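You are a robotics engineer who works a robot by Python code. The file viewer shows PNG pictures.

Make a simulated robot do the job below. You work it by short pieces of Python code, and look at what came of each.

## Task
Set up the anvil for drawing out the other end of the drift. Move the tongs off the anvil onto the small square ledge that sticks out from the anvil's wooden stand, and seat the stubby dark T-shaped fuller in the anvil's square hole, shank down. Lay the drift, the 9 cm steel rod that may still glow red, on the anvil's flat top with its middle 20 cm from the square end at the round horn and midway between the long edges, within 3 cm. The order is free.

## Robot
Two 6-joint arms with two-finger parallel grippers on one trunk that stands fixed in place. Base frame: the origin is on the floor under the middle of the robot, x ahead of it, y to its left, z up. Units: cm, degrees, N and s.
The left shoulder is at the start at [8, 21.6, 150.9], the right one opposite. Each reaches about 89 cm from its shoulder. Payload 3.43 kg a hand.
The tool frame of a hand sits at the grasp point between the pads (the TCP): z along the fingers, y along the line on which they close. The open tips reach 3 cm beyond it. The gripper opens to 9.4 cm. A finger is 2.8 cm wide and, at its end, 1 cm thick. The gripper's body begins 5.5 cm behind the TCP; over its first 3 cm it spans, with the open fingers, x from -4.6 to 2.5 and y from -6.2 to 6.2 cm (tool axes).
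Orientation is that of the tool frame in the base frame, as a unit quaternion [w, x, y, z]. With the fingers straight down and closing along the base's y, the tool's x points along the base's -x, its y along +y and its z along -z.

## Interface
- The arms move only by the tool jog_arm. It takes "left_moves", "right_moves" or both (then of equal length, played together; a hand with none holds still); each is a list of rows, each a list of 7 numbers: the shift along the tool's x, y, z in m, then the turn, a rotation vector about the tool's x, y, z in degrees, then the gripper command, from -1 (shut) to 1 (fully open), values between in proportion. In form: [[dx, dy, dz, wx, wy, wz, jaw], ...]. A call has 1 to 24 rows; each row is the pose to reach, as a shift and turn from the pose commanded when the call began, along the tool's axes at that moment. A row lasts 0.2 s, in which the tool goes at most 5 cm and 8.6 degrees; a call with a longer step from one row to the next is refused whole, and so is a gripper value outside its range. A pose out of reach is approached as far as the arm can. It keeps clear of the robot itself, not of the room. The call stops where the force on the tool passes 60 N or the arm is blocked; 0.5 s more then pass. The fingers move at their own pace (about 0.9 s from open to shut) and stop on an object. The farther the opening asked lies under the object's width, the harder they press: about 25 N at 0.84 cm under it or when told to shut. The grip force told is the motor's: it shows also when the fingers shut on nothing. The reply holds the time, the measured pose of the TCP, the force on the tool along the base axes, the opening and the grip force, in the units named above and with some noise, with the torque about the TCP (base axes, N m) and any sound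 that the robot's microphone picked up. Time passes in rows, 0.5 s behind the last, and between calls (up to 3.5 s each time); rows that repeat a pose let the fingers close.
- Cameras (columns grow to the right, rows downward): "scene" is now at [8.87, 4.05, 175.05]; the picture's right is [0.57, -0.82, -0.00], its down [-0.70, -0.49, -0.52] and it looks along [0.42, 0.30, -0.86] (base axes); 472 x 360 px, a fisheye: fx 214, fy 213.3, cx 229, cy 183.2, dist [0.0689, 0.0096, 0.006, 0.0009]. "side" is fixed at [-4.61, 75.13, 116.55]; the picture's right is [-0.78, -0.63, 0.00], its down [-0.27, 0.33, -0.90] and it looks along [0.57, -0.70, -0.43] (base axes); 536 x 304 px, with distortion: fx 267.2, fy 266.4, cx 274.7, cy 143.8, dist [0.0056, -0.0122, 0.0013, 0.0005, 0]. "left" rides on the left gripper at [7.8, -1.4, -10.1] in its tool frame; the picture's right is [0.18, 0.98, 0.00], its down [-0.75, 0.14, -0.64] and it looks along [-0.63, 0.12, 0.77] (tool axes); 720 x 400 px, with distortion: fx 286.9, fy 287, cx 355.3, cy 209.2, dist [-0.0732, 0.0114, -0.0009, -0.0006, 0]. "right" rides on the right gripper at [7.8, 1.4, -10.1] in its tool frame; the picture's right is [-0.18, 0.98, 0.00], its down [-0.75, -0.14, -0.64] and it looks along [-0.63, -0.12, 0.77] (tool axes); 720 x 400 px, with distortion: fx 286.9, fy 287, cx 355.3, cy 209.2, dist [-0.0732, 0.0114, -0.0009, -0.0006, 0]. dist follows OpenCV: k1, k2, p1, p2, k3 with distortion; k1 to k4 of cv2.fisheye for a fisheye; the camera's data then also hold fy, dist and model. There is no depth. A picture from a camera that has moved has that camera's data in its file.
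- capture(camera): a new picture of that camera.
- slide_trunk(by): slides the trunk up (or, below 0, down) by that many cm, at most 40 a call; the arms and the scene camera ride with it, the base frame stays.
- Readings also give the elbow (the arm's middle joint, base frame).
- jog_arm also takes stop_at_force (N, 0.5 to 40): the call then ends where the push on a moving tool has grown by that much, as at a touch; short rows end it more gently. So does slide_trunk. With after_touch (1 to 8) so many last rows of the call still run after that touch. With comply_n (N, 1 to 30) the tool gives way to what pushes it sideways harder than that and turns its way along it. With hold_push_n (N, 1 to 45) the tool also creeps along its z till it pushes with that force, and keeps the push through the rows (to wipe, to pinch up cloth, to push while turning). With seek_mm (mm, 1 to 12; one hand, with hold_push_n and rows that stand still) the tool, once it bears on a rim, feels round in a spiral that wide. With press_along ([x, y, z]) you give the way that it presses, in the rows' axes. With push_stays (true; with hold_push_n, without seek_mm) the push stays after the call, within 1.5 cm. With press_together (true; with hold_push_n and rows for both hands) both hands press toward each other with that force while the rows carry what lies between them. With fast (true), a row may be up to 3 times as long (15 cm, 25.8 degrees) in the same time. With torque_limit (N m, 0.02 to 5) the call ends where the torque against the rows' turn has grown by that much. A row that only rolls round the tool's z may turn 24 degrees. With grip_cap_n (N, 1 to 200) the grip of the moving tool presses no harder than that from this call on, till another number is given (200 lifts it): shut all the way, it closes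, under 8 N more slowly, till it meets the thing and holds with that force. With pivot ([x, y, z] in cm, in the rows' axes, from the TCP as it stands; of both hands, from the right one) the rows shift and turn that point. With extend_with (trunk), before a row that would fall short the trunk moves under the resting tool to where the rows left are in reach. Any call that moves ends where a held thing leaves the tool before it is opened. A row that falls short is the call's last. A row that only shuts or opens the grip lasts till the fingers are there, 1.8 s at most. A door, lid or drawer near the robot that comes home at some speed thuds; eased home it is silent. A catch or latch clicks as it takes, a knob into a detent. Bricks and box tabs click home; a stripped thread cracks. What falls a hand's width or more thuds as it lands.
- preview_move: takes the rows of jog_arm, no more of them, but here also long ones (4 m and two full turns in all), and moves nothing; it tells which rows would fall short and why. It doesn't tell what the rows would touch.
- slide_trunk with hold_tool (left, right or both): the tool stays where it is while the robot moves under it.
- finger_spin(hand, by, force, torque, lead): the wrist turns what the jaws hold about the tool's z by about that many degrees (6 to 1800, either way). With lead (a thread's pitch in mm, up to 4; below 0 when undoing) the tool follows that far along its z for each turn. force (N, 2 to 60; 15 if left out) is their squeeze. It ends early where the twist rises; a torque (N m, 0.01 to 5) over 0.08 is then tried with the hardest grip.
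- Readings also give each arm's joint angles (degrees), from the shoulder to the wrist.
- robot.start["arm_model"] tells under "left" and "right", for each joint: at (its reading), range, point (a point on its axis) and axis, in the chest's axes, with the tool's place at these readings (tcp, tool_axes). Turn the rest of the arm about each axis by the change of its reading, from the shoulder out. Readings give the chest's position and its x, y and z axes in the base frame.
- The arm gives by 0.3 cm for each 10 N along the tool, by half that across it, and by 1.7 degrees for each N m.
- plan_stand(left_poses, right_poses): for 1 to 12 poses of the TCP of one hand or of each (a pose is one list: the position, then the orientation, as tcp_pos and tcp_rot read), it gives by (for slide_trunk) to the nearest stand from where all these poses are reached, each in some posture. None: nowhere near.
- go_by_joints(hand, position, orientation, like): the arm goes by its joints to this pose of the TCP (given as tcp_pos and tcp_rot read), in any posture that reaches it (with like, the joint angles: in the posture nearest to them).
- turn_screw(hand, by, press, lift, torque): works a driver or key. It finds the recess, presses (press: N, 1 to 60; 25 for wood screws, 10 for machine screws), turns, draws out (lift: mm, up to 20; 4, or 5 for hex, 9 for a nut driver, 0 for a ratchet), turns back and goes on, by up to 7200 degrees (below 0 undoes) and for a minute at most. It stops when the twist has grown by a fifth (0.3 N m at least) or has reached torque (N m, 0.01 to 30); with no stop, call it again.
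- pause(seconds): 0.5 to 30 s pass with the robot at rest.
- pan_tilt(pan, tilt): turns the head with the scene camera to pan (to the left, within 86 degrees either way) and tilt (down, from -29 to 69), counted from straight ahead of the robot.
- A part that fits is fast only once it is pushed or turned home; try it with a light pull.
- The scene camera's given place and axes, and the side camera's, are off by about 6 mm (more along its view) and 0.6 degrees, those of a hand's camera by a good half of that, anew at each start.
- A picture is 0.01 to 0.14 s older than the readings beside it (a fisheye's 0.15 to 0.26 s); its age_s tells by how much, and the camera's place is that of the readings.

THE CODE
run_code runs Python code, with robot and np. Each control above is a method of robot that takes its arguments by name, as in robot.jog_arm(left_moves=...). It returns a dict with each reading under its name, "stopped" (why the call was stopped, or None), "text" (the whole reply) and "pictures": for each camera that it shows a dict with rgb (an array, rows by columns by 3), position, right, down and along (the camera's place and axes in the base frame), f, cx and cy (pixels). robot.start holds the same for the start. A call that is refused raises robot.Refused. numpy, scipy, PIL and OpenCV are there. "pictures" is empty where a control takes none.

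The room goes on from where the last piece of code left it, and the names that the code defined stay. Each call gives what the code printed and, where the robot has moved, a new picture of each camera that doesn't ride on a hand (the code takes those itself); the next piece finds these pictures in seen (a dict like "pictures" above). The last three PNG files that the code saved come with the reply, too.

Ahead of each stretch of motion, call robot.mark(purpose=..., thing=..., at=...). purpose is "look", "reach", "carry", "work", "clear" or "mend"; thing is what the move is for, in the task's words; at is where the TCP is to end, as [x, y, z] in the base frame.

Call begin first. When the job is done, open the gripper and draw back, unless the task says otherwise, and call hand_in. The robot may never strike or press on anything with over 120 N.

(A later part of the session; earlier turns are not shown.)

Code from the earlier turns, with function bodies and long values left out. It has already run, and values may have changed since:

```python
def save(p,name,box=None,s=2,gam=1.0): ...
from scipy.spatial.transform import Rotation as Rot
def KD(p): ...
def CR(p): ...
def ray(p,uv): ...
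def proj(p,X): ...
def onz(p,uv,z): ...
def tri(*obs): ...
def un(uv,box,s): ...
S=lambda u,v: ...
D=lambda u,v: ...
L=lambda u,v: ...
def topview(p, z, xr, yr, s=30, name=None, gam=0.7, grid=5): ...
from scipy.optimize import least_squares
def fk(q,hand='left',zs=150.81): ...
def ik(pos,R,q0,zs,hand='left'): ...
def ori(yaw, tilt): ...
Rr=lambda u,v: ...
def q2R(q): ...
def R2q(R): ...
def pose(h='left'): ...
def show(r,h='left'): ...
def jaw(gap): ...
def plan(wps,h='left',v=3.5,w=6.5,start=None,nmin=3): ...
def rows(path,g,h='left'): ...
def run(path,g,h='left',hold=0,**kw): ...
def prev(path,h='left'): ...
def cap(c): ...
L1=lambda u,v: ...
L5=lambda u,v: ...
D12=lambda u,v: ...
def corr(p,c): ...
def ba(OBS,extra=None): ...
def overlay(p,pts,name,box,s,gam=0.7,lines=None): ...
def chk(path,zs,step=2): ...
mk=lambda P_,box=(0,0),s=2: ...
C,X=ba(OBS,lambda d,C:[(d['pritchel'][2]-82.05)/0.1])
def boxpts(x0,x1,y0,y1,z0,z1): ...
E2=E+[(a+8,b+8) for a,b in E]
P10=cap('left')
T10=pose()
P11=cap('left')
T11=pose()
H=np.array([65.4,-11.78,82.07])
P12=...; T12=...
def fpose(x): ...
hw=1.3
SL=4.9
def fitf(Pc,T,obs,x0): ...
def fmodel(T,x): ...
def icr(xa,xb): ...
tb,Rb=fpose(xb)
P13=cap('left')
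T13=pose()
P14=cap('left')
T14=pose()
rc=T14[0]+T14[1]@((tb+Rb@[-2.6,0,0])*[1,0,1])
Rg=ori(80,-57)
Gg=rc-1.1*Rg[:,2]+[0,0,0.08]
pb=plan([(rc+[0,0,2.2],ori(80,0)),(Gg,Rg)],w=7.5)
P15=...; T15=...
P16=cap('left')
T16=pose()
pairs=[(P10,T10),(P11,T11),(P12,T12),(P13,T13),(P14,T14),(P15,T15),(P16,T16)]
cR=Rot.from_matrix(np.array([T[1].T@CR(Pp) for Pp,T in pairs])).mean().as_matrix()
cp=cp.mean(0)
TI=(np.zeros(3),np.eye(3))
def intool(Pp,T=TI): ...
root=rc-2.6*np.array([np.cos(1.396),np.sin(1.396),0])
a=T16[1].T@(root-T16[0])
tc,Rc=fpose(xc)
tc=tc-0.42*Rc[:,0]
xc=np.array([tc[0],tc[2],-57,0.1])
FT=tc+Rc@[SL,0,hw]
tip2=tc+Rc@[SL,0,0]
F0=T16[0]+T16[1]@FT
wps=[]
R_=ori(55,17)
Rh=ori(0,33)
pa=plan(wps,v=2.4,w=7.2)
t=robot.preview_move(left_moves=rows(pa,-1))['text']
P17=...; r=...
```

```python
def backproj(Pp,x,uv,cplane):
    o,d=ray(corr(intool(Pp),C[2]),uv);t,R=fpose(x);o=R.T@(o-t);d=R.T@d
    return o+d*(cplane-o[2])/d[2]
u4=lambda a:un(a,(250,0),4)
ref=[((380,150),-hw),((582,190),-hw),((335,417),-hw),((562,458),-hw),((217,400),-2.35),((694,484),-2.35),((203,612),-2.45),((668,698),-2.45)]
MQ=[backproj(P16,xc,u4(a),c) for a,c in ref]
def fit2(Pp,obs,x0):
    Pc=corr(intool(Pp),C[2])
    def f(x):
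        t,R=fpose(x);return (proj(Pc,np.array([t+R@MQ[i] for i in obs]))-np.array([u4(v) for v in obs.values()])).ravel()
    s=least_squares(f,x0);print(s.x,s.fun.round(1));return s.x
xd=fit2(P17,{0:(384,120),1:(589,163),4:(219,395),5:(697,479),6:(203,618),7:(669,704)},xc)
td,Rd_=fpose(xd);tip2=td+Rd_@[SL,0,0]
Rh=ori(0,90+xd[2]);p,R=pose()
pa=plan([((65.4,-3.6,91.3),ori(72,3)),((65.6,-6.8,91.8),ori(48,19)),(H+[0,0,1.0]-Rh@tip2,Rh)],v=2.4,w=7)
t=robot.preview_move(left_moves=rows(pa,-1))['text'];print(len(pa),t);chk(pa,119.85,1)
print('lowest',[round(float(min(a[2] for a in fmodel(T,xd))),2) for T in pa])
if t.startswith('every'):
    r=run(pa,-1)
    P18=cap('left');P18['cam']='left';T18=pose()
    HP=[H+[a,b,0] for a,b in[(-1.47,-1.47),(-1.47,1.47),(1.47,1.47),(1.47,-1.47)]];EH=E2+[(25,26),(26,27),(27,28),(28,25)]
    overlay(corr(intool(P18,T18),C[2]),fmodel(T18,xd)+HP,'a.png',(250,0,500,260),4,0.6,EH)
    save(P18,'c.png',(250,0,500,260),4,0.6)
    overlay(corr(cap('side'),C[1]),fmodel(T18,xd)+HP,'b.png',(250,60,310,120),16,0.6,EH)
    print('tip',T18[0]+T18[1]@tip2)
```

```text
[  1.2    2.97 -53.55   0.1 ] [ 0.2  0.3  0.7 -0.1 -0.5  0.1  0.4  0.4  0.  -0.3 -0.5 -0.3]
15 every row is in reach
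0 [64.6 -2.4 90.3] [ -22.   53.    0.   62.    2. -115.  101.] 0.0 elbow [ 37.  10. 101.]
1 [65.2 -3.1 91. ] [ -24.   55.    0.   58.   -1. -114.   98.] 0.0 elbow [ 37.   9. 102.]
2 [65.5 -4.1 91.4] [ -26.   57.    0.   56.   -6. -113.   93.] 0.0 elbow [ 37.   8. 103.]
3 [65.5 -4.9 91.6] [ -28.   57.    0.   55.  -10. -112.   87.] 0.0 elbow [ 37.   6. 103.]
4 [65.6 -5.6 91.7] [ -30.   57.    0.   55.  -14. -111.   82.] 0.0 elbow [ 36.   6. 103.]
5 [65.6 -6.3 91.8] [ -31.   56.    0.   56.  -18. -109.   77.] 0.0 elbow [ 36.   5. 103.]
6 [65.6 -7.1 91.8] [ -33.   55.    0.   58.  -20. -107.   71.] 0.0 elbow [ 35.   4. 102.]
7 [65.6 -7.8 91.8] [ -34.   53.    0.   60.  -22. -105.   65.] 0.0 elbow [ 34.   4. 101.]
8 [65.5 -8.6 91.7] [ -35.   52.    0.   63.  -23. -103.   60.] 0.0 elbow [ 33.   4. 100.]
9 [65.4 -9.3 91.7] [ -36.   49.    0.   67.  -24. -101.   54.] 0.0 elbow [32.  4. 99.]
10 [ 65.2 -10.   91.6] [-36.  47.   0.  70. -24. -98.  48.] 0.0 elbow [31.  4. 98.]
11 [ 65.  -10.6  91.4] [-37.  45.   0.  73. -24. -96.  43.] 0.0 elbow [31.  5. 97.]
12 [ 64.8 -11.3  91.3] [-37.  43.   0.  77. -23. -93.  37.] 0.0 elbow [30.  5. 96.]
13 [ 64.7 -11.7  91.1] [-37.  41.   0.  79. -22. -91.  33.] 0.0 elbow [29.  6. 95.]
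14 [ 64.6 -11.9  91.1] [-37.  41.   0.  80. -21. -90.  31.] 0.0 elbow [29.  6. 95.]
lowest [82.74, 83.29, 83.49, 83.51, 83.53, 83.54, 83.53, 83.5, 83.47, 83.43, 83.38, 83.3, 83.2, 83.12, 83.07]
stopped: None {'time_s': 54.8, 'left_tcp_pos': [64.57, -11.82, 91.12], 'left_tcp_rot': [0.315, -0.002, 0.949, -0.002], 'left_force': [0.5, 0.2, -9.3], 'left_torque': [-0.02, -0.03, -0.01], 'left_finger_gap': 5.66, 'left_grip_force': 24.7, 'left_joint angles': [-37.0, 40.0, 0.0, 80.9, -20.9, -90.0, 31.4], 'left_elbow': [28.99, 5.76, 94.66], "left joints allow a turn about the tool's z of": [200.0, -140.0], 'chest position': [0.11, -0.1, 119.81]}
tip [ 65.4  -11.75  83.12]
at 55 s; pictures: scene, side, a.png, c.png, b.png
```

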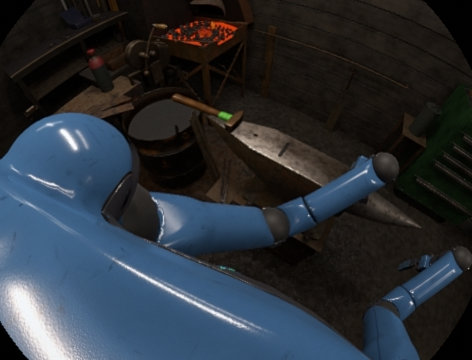

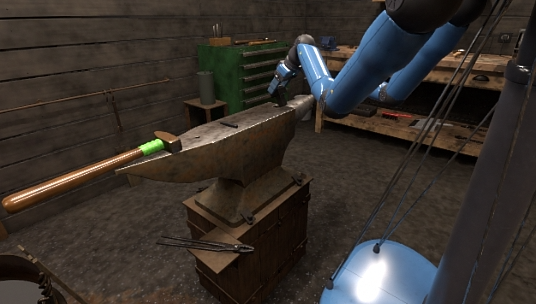

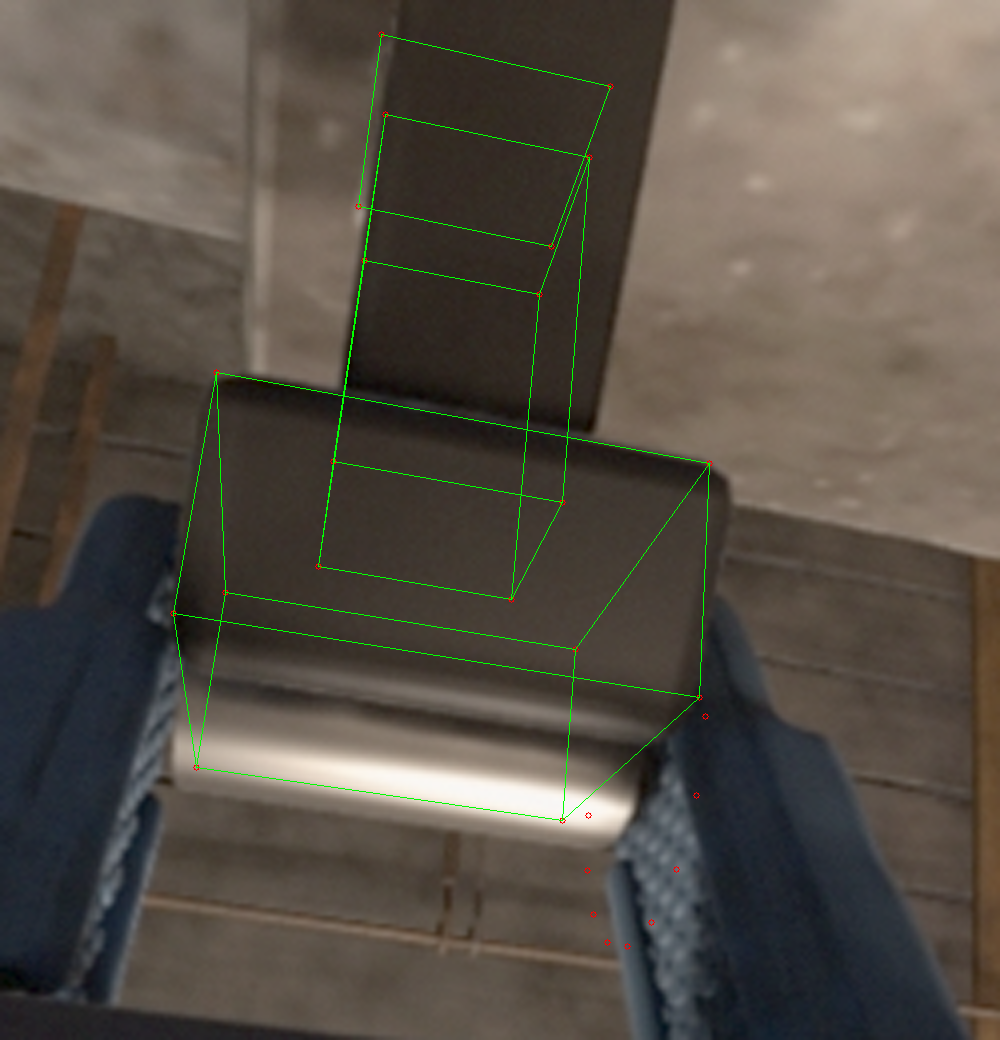

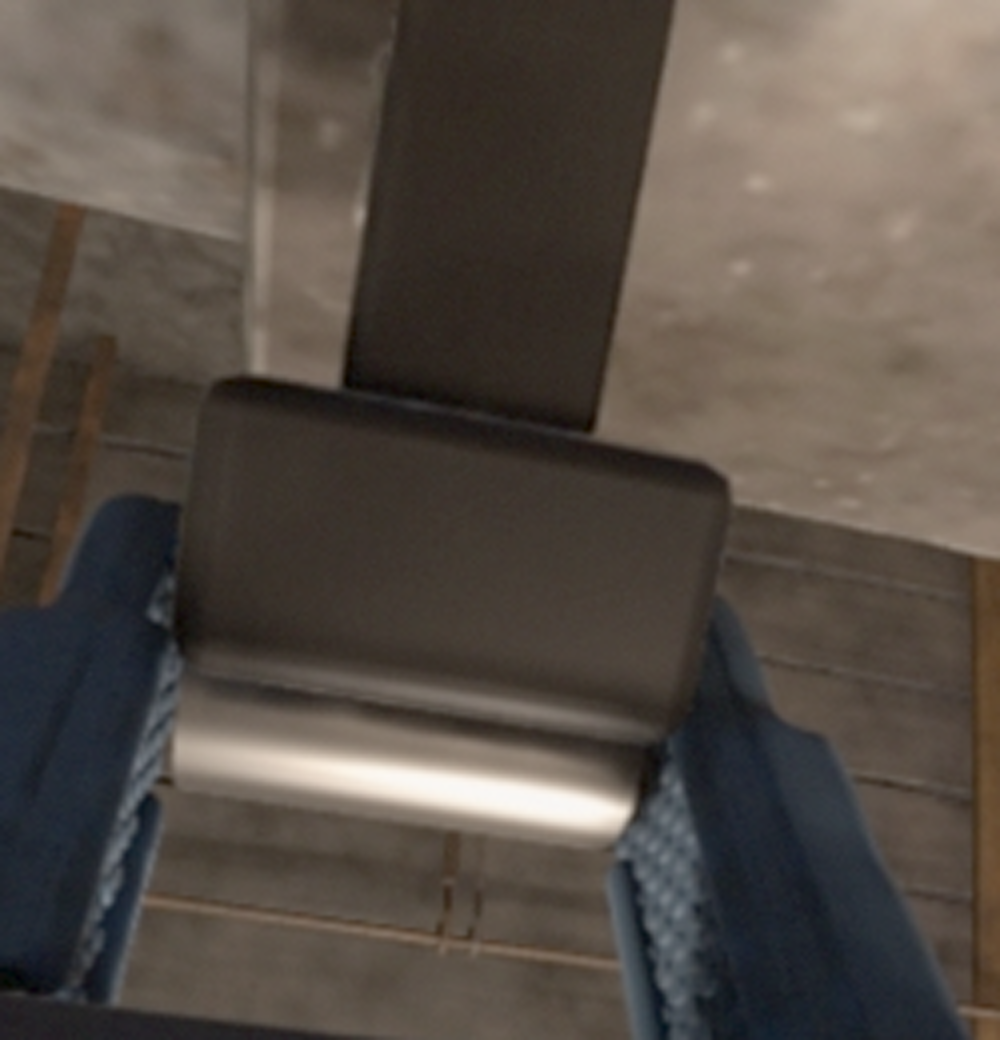

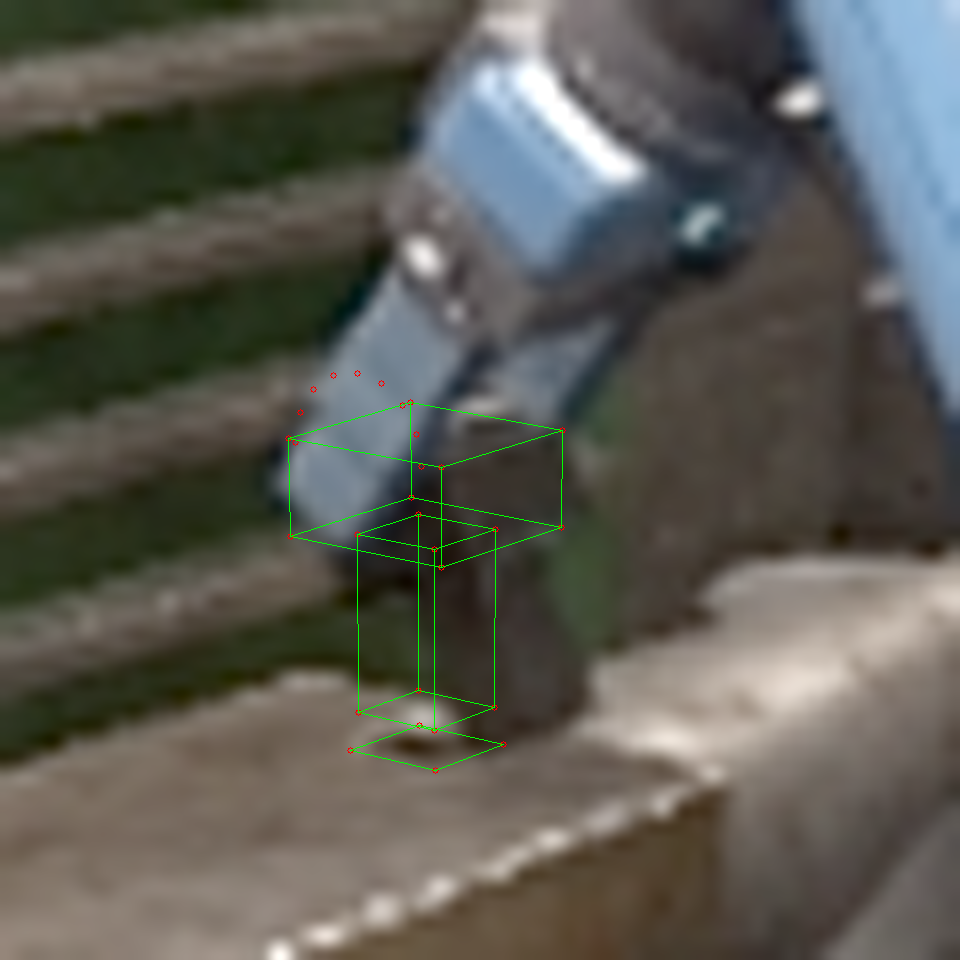

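```python
print(np.array(MQ))
def fit3(Pp,obs,edges,x0,piv=None):
    Pc=corr(intool(Pp),C[2])
    def f(x):
        t,R=fpose(x);r=list((proj(Pc,np.array([t+R@MQ[i] for i in obs]))-np.array([u4(v) for v in obs.values()])).ravel()*0.5)
        for (i,j),uv in edges:
            o,d=ray(Pc,u4(uv));a=t+R@MQ[i]-o;b=t+R@MQ[j]-o;n=np.cross(a,b);r.append(287*2*n@d/np.linalg.norm(n))
        r.append((x[3]-0.1)/0.02)
        return np.array(r)
    s=least_squares(f,x0);print(s.x,s.fun.round(1));return s.x
xe=fit3(P18,{4:(213,372),5:(733,466),6:(180,648),7:(680,732)},[((1,3),(596,430)),((1,3),(673,0)),((0,2),(344,385)),((0,2),(398,0))],[2,2.5,-28,0.1])
print('swivel centre',icr(xd,xe))
tq,Rq=fpose(xe);c_=icr(xd,xe);print('in fuller',Rq.T@(np.array([c_[0],0.1,c_[1]])-tq))
W=fmodel(T18,xe);print(np.array(W[4:8]))
def stack(c,n=6):
    ps=[cap(c) for _ in range(n)];q=dict(ps[0]);q['rgb']=np.mean([a['rgb'] for a in ps],0).round().astype(np.uint8);return q
SS=corr(stack('side'),C[1])
overlay(SS,W+HP,'b.png',(260,75,300,115),24,0.5,EH)
save(SS,'c.png',(260,75,300,115),24,0.5)
overlay(corr(intool(cap('left')),C[2]),fmodel(TI,xe),'a.png',(250,0,500,260),4,0.6,E2)
```

```text
[[ 4.79 -1.29 -1.3 ]
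 [ 4.83  1.33 -1.3 ]
 [ 0.7  -1.34 -1.3 ]
 [ 0.7   1.3  -1.3 ]
 [-0.13 -2.53 -2.35]
 [-0.09  2.51 -2.35]
 [-2.55 -2.28 -2.45]
 [-2.67  2.26 -2.45]]
[  2.52   2.48 -30.66   0.11] [-0.9  0.   1.1  0.2  2.1 -0.2 -1.2  0.2  0.5 -0.5 -2.3  1.3  0.7]
swivel centre [ 0.64 -0.53]
in fuller [-3.15 -0.01 -1.63]
[[ 60.95 -13.05  83.61]
 [ 63.35 -13.05  82.61]
 [ 60.94 -10.45  83.6 ]
 [ 63.34 -10.45  82.6 ]]
at 55 s; pictures: b.png, c.png, a.png
```

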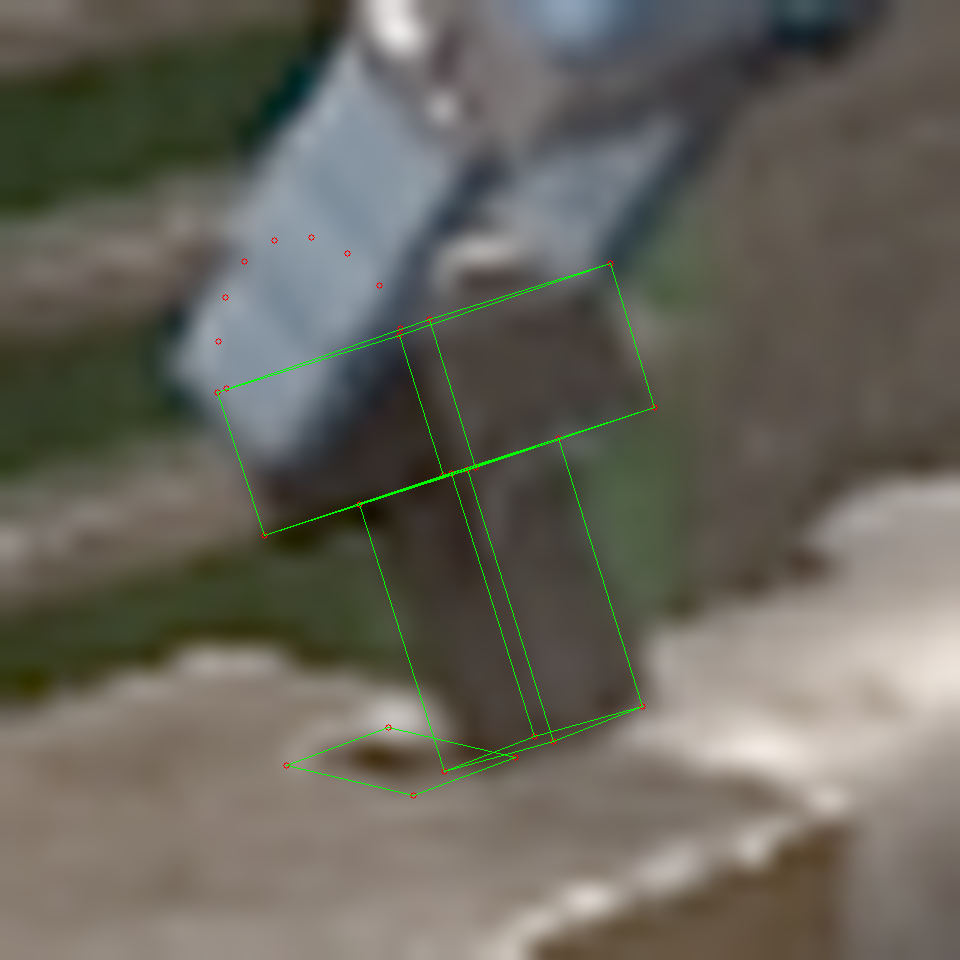

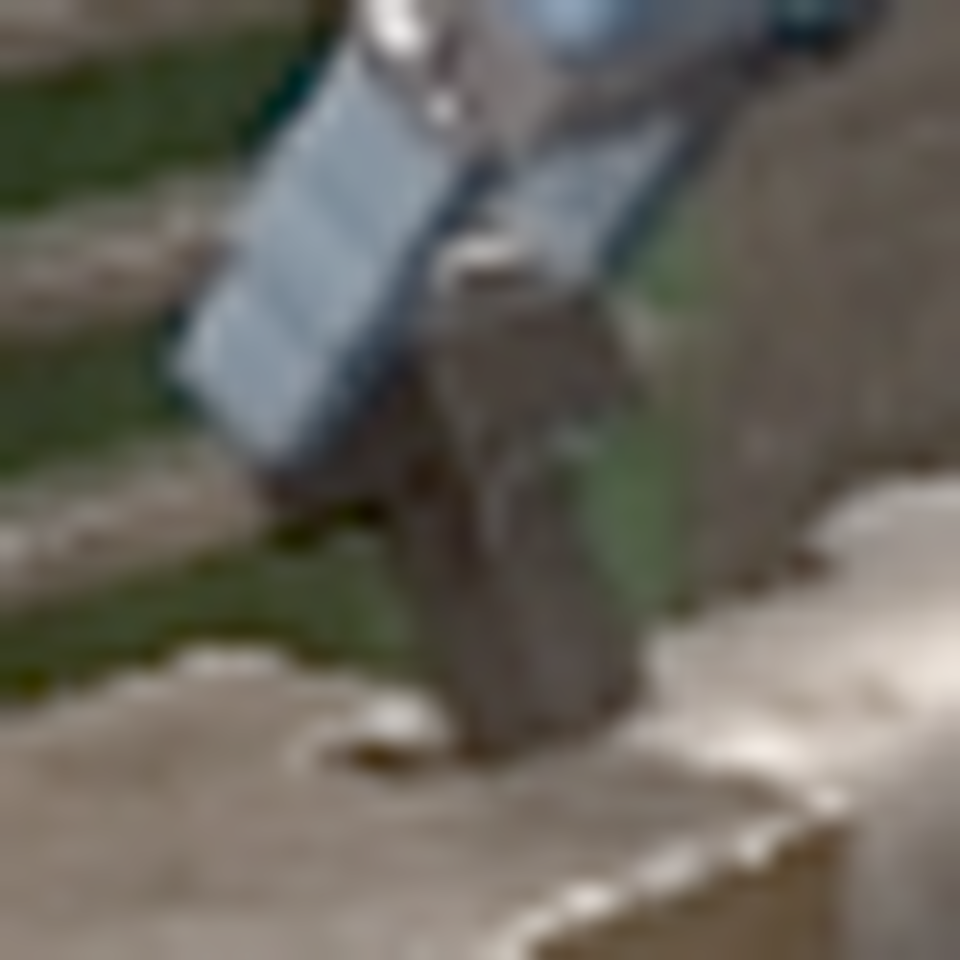

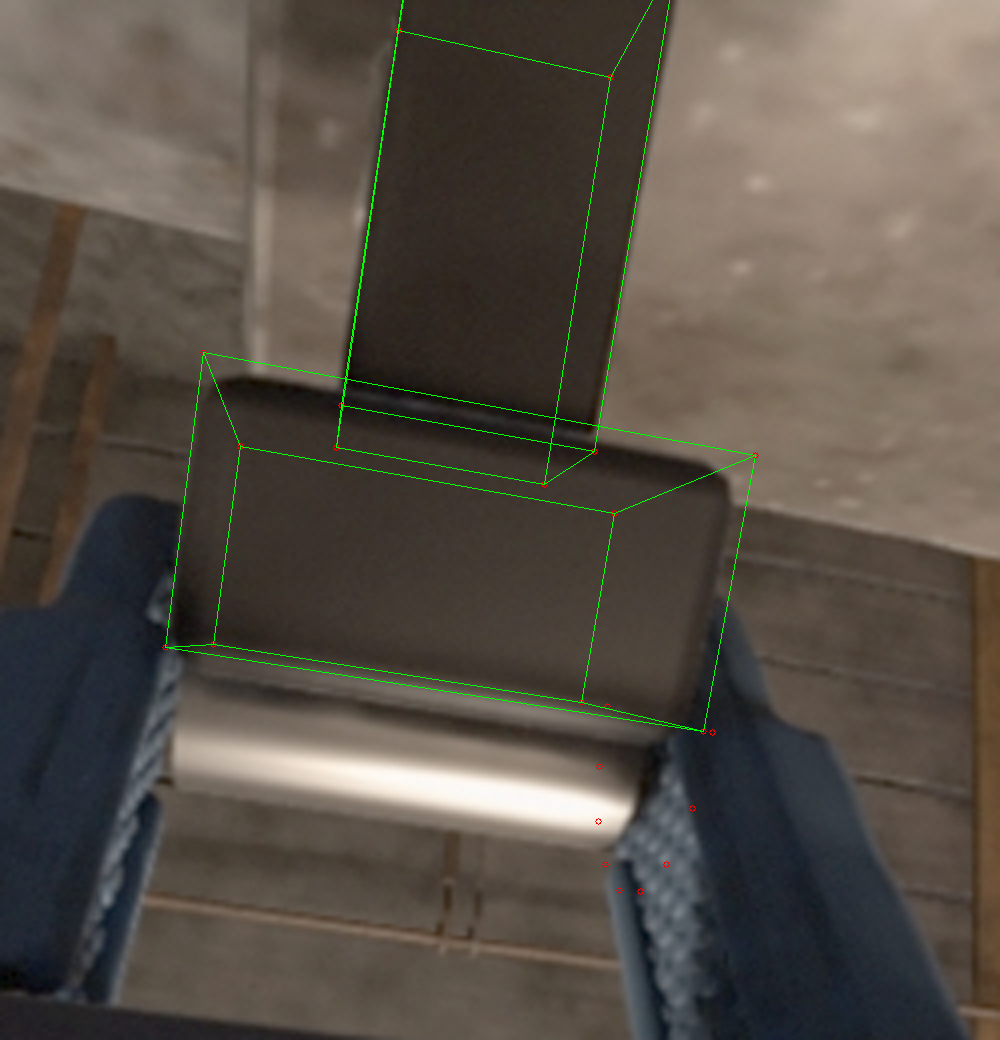

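```python
FT=tq+Rq@[SL,0,hw];NT=tq+Rq@[SL,0,-hw];tip3=tq+Rq@[SL,0,0]
R0_=ori(0,36.6)
robot.mark(purpose='work',thing='fuller',at=[64.55,-11.85,85.5])
Y0=-11.77
pa=[(np.array([x,Y0,z])-R0_@FT,R0_) for x,z in [(63.8,82.65),(64.6,82.7),(65.6,82.7),(66.6,82.7),(67.4,82.62),(67.85,82.45),(67.95,82.25),(67.95,82.05),(67.95,81.85),(67.95,81.65),(67.95,81.45)]]
r=run(pa,-1,stop_at_force=5)
T19=pose();print('F',T19[0]+T19[1]@FT)
P19=cap('left')
overlay(corr(intool(P19,T19),C[2]),fmodel(T19,xe)+HP,'a.png',(250,0,500,260),4,0.6,EH)
overlay(corr(stack('side'),C[1]),fmodel(T19,xe)+HP,'b.png',(255,75,300,115),22,0.5,EH)
```

```text
stopped: stopped in row 9 (left hand): the force on the tool changed by as much as was asked; the commanded pose now lies on the row's line, as far along as the tool got {'time_s': 57.7, 'left_tcp_pos': [69.29, -11.66, 90.96], 'left_tcp_rot': [0.312, 0.003, 0.95, 0.0], 'left_force': [0.2, 0.9, -7.6], 'left_torque': [-0.03, -0.08, 0.0], 'left_finger_gap': 5.66, 'left_grip_force': 24.9, 'left_joint angles': [-34.1, 46.4, 0.0, 68.4, -19.4, -83.7, 30.4], 'left_elbow': [32.04, 5.05, 97.61], "left joints allow a turn about the tool's z of": [200.0, -140.0], 'chest position': [0.09, -0.09, 119.81]}
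  > stopped in row 9 (left hand): the force on the tool changed by as much as was asked; the commanded pose now lies on the row's line, as far along as the tool got
F [ 68.01 -11.52  82.45]
at 58 s; pictures: scene, side, a.png, b.png
```

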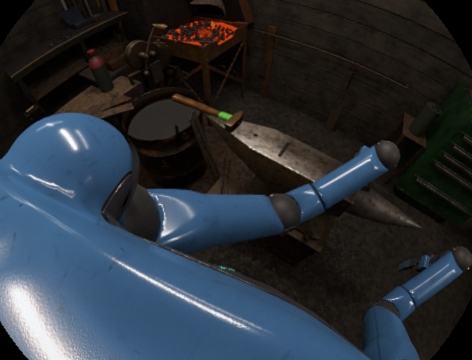

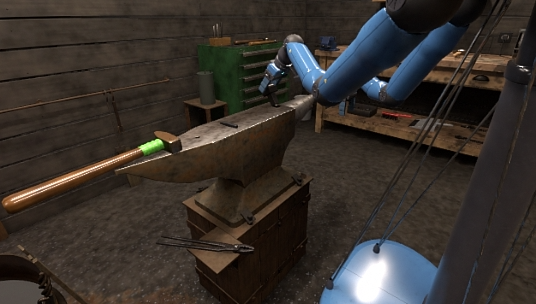

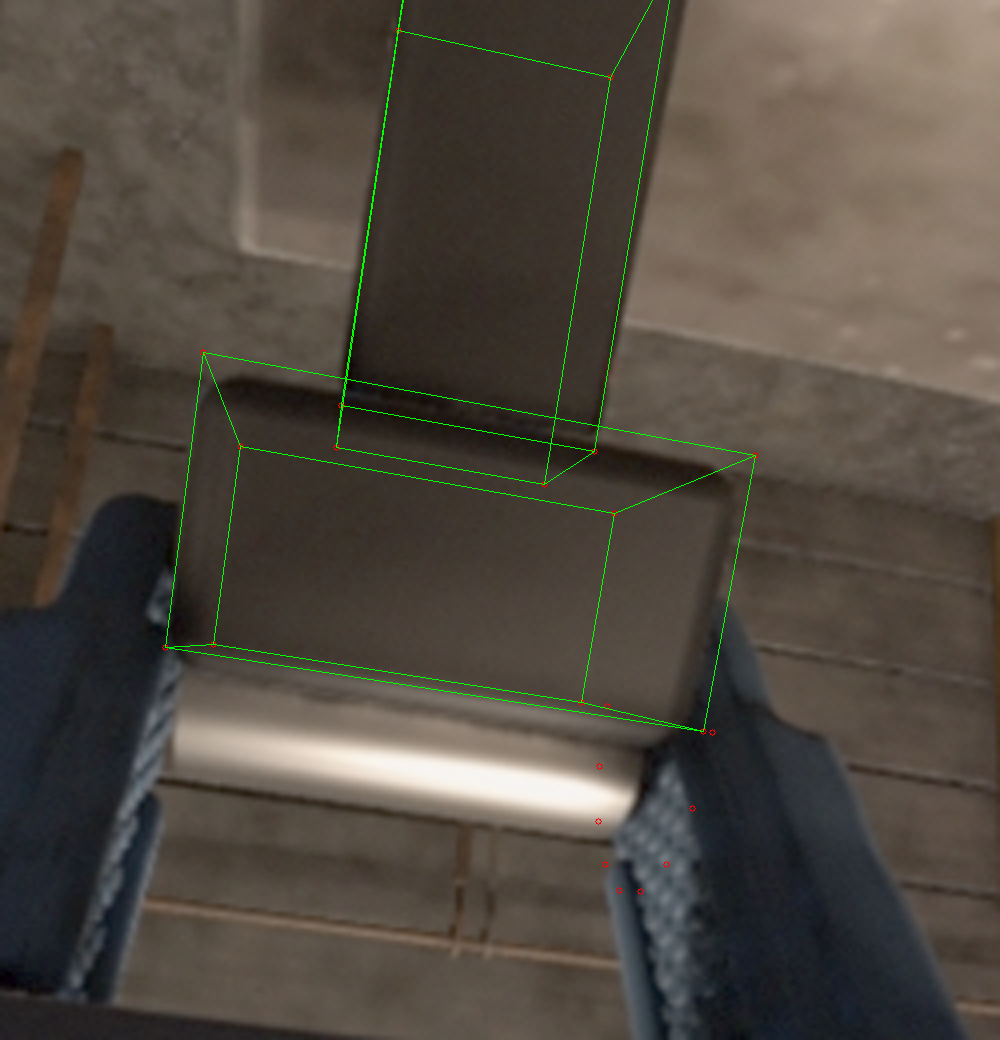

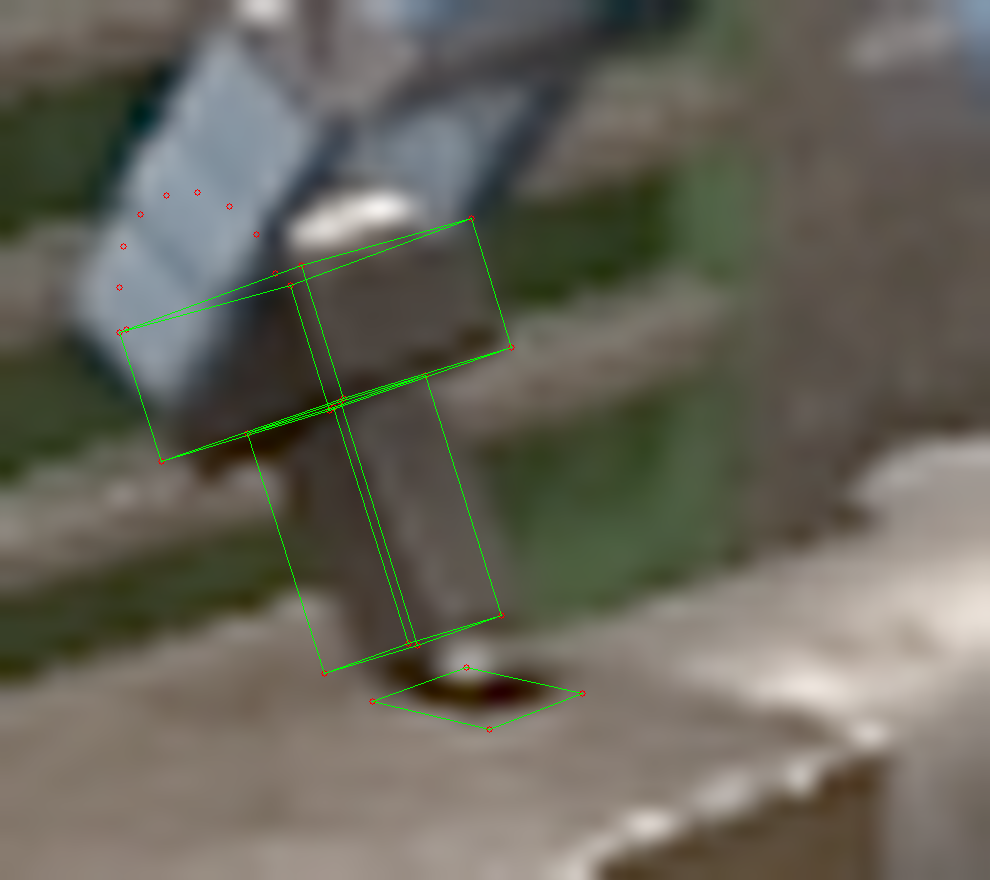

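```python
PL=stack('left');save(PL,'a.png',(250,0,500,260),4,0.6)
def edge_x(Pp,row,x0,x1):
    g=Pp['rgb'][row-2:row+3,x0:x1].astype(float).mean((0,2));d=np.abs(np.diff(g));i=int(d.argmax());w=d[max(i-2,0):i+3];return x0+.5+(np.arange(max(i-2,0),max(i-2,0)+len(w))*w).sum()/w.sum()
def edge_y(Pp,col,y0,y1):
    g=Pp['rgb'][y0:y1,col-2:col+3].astype(float).mean((1,2));d=np.abs(np.diff(g));i=int(d.argmax());w=d[max(i-2,0):i+3];return y0+.5+(np.arange(max(i-2,0),max(i-2,0)+len(w))*w).sum()/w.sum()
for Pp in (P18,PL):
    print([round(edge_x(Pp,r_,392,430),2) for r_ in (5,40,70,100)],[round(edge_y(Pp,c_,88,122),2) for c_ in (325,410)],round(edge_x(Pp,135,425,440),2))
print(T19[0],robot.capture(camera='left').keys())
print(np.array(PL['position'])-T19[1]@cp)
```

```text
[np.float64(417.67), np.float64(411.19), np.float64(405.51), np.float64(399.66)] [np.float64(95.27), np.float64(111.92)] 430.6
[np.float64(420.28), np.float64(413.26), np.float64(407.12), np.float64(400.74)] [np.float64(95.53), np.float64(112.18)] 432.36
[ 69.29 -11.66  90.96] dict_keys(['stopped', 'text', 'taken', 'pictures'])
[ 69.17 -11.83  90.73]
at 58 s; pictures: a.png
```

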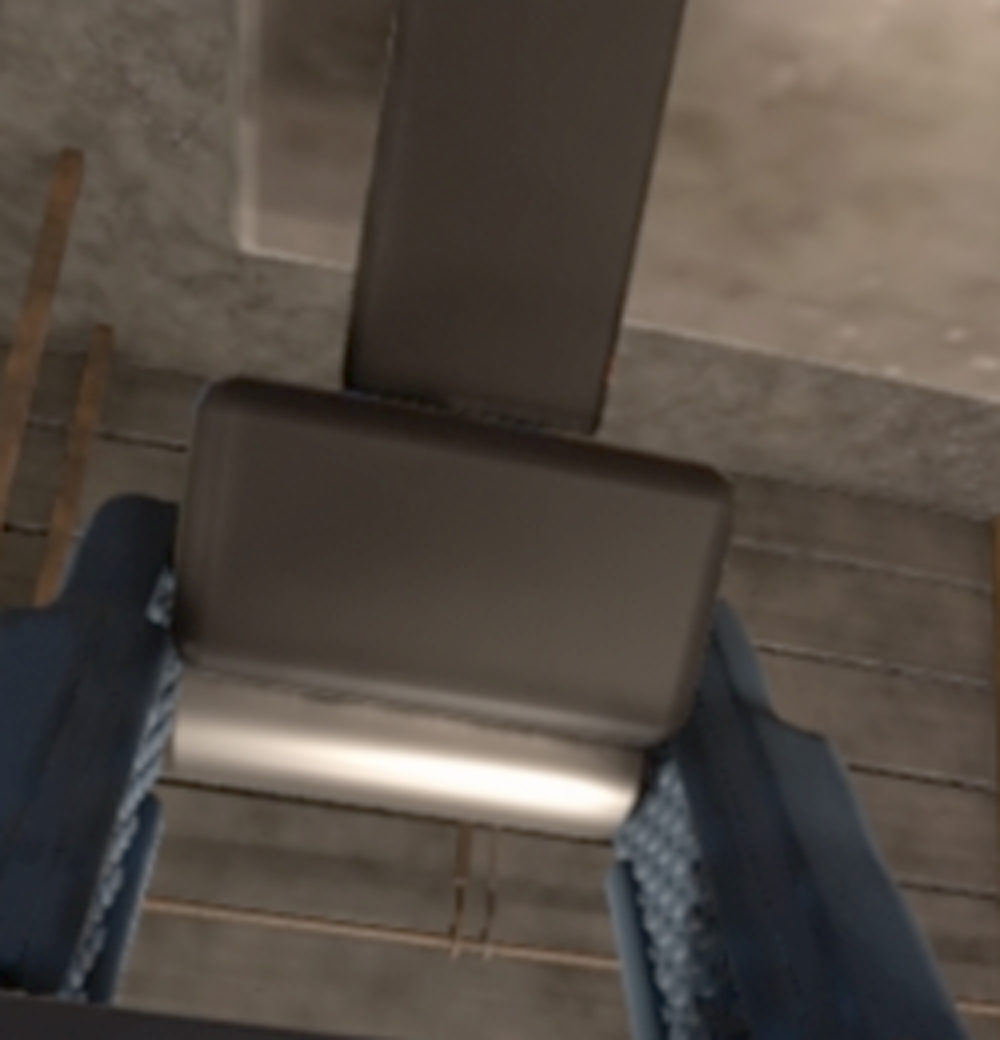

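```python
for i in range(4):
    a=cap('left');print(a['position'],np.array(a['along']).round(4).tolist())
def campose(a=None):
    a=a or cap('left');R=CR(a)@cR.T;R=Rot.from_matrix(R).as_matrix();return np.array(a['position'])-R@cp,R
T19c=campose();T18c=campose(P18);print(T18c[0],T18[0],T19c[0],Rot.from_matrix(T19c[1]@R0_.T).as_rotvec(degrees=True))
xf=fit3(PL,{4:(213,373),5:(740,467),6:(180,650),7:(681,734)},[((1,3),(600,430)),((1,3),(684,0)),((0,2),(344,385)),((0,2),(398,0))],xe)
tq,Rq=fpose(xf);FT=tq+Rq@[SL,0,hw];print('F',T19c[0]+T19c[1]@FT,'alpha',np.degrees(np.arctan2(-(T19c[1]@Rq)[0,0],-(T19c[1]@Rq)[2,0])))
overlay(corr(stack('side'),C[1]),fmodel(T19c,xf)+HP,'b.png',(255,75,300,115),22,0.5,EH)
topview(corr(PL,C[2]),82.07,(62,74),(-18,-4),60,'a.png',grid=1)
topview(corr(P18,C[2]),82.07,(62,74),(-18,-4),60,'c.png',grid=1)
```

```text
[ 56.88 -13.03  94.27] [0.9635, 0.1115, -0.2434]
[ 56.88 -13.03  94.27] [0.9635, 0.1115, -0.2434]
[ 56.88 -13.03  94.27] [0.9635, 0.1115, -0.2434]
[ 56.88 -13.03  94.27] [0.9635, 0.1115, -0.2434]
[ 64.37 -11.85  91.12] [ 64.57 -11.82  91.12] [ 69.17 -11.86  90.72] [ 0.11  0.26 -0.43]
[  2.73   2.4  -26.54   0.12] [-1.1 -0.2  1.   0.1  2.1 -0.1 -1.5  0.3  0.6 -0.6 -2.3  1.2  0.8]
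F [ 67.32 -11.71  82.22] alpha 27.126366570319224
at 58 s; pictures: b.png, a.png, c.png
```

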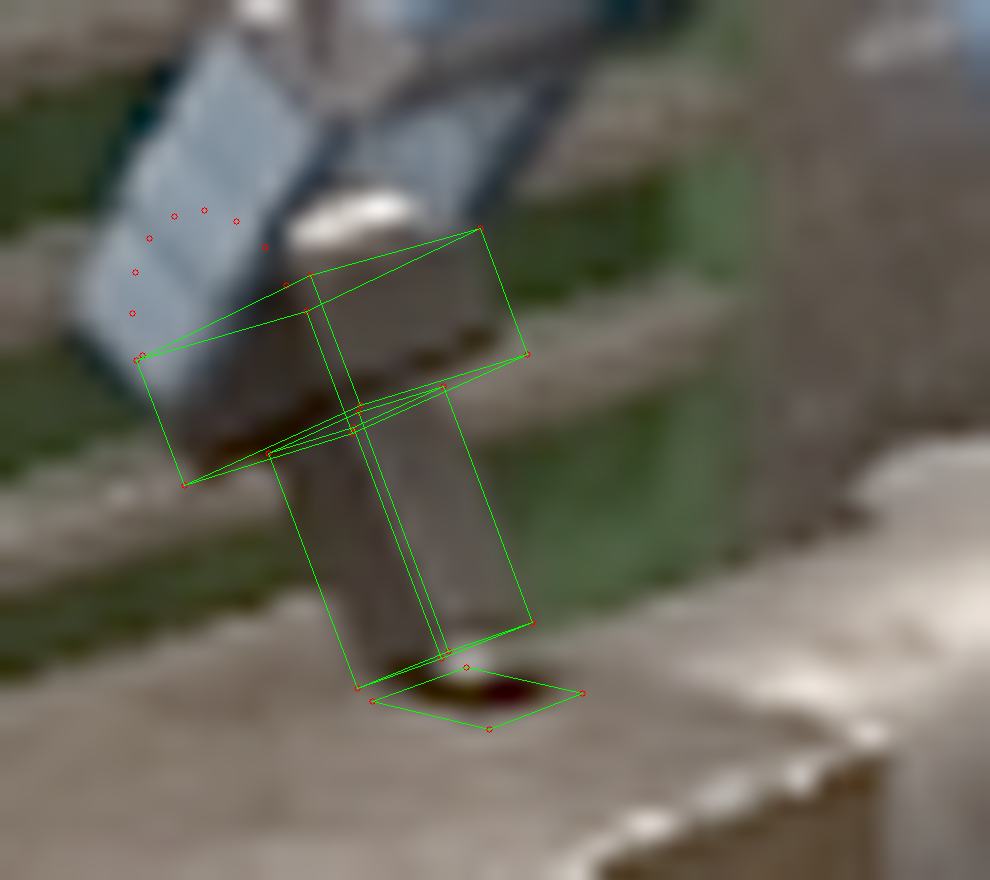

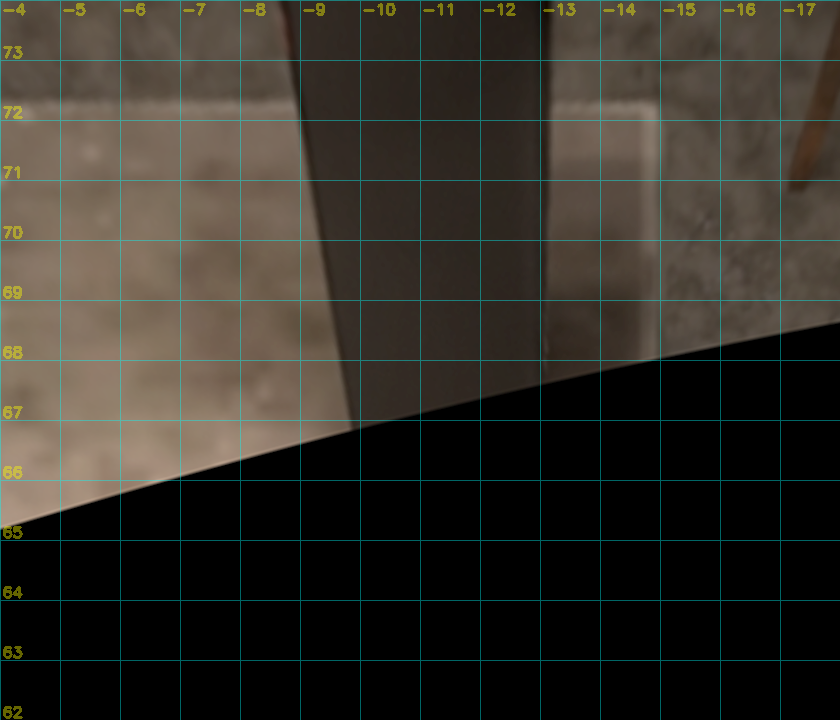

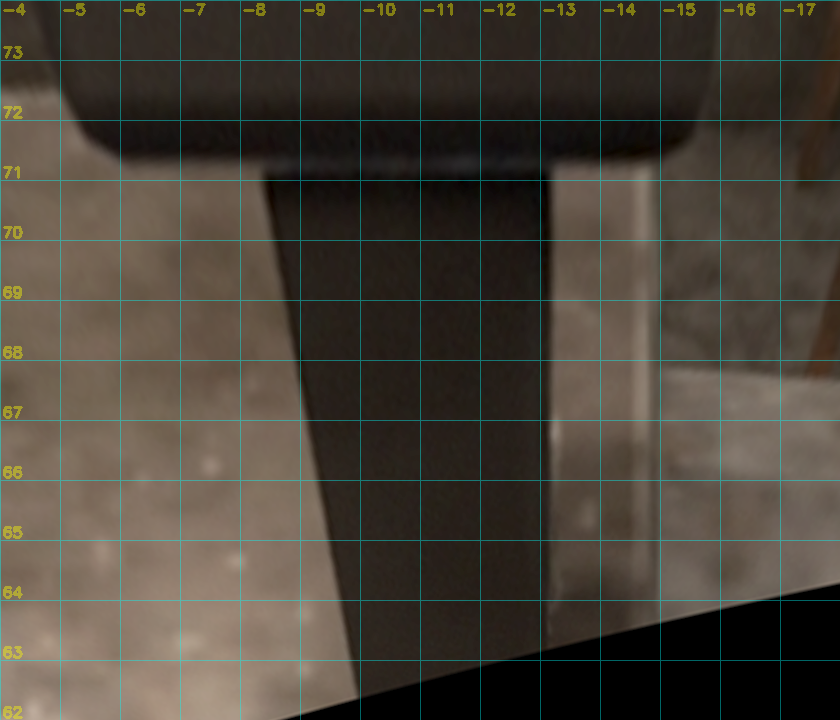

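```python
pose_read=pose
def pose(h='left'): return campose() if h=='left' else pose_read(h)
SL=5.05
FT=tq+Rq@[SL,0,hw];p,R=T19c;F=p+R@FT;print(F)
def rotabout(T,c,deg):
    Q=Rot.from_euler('y',-deg,degrees=True).as_matrix();return c+Q@(T[0]-c),Q@T[1]
pa=[]
for d,pre in [(1,.1),(4,.16),(8,.18),(13,.18),(18,.18),(23,.18),(27,.18)]:
    a,b=rotabout(T19c,F,d);pa.append((a-[0,0,pre],b))
Tup=rotabout(T19c,F,27);rim=np.array([66.87,F[1],F[2]])
for d,pre,sl in [(4,.15,0),(8,.12,0),(10,.08,.12),(10,.05,.4),(10,.03,.65),(10,.03,.78)]:
    a,b=rotabout(Tup,rim,d);pa.append((a-[0,0,pre]-sl*(b@Rq[:,2]),b))
for T in pa: print(T[0],T[0]+T[1]@FT)
t=robot.preview_move(left_moves=rows(pa,-1))['text'];print(t);chk(pa,119.85,4)
if t.startswith('every'):
    r=run(pa,-1,stop_at_force=28)
    P20=stack('left');T20=campose()
    print('F',T20[0]+T20[1]@FT)
    overlay(corr(intool(P20,T20),C[2]),fmodel(T20,xf)+HP,'a.png',(250,0,500,260),4,0.6,EH)
    SS=corr(stack('side'),C[1]);overlay(SS,fmodel(T20,xf)+HP,'b.png',(260,75,305,115),22,0.5,EH);save(SS,'c.png',(260,75,305,115),22,0.5)
```

```text
[ 67.25 -11.71  82.09]
[ 69.02 -11.86  90.66] [ 67.25 -11.71  81.99]
[ 68.57 -11.86  90.68] [ 67.25 -11.71  81.93]
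[ 67.95 -11.86  90.73] [ 67.25 -11.71  81.91]
[ 67.18 -11.86  90.76] [ 67.25 -11.71  81.91]
[ 66.41 -11.86  90.72] [ 67.25 -11.71  81.91]
[ 65.65 -11.86  90.61] [ 67.25 -11.71  81.91]
[ 65.04 -11.86  90.48] [ 67.25 -11.71  81.91]
[ 64.45 -11.86  90.36] [ 67.25 -11.71  81.96]
[ 63.87 -11.86  90.2 ] [ 67.24 -11.71  82.02]
[ 63.46 -11.86  90.11] [ 67.12 -11.71  82.05]
[ 63.19 -11.85  90.09] [ 66.85 -11.71  82.03]
[ 62.94 -11.85  90.07] [ 66.6  -11.7   82.01]
[ 62.81 -11.85  90.05] [ 66.47 -11.7   81.99]
every row is in reach
0 [ 69.  -11.9  90.7] [-34.  46.   0.  69. -20. -83.  31.] 0.0 elbow [31.  5. 97.]
4 [ 66.4 -11.9  90.7] [-39.  34.   0.  82. -32. -72.  36.] 0.0 elbow [26.  7. 92.]
8 [ 63.9 -11.9  90.2] [-42.  25.   0.  87. -49. -58.  47.] 0.0 elbow [22.  9. 89.]
12 [ 62.8 -11.9  90. ] [-43.  23.   0.  88. -52. -57.  50.] 0.0 elbow [21. 10. 88.]
stopped: None {'time_s': 61.0, 'left_tcp_pos': [63.15, -11.77, 90.19], 'left_tcp_rot': [0.597, 0.002, 0.803, 0.001], 'left_force': [2.6, 0.7, -9.1], 'left_torque': [-0.03, 0.01, 0.03], 'left_finger_gap': 5.66, 'left_grip_force': 24.7, 'left_joint angles': [-43.3, 23.1, 0.0, 88.5, -51.4, -57.2, 49.2], 'left_elbow': [20.71, 9.14, 88.01], "left joints allow a turn about the tool's z of": [220.0, -120.0], 'chest position': [0.4, -0.1, 119.82]}
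F [ 66.73 -11.83  81.89]
at 61 s; pictures: scene, side, a.png, b.png, c.png
```

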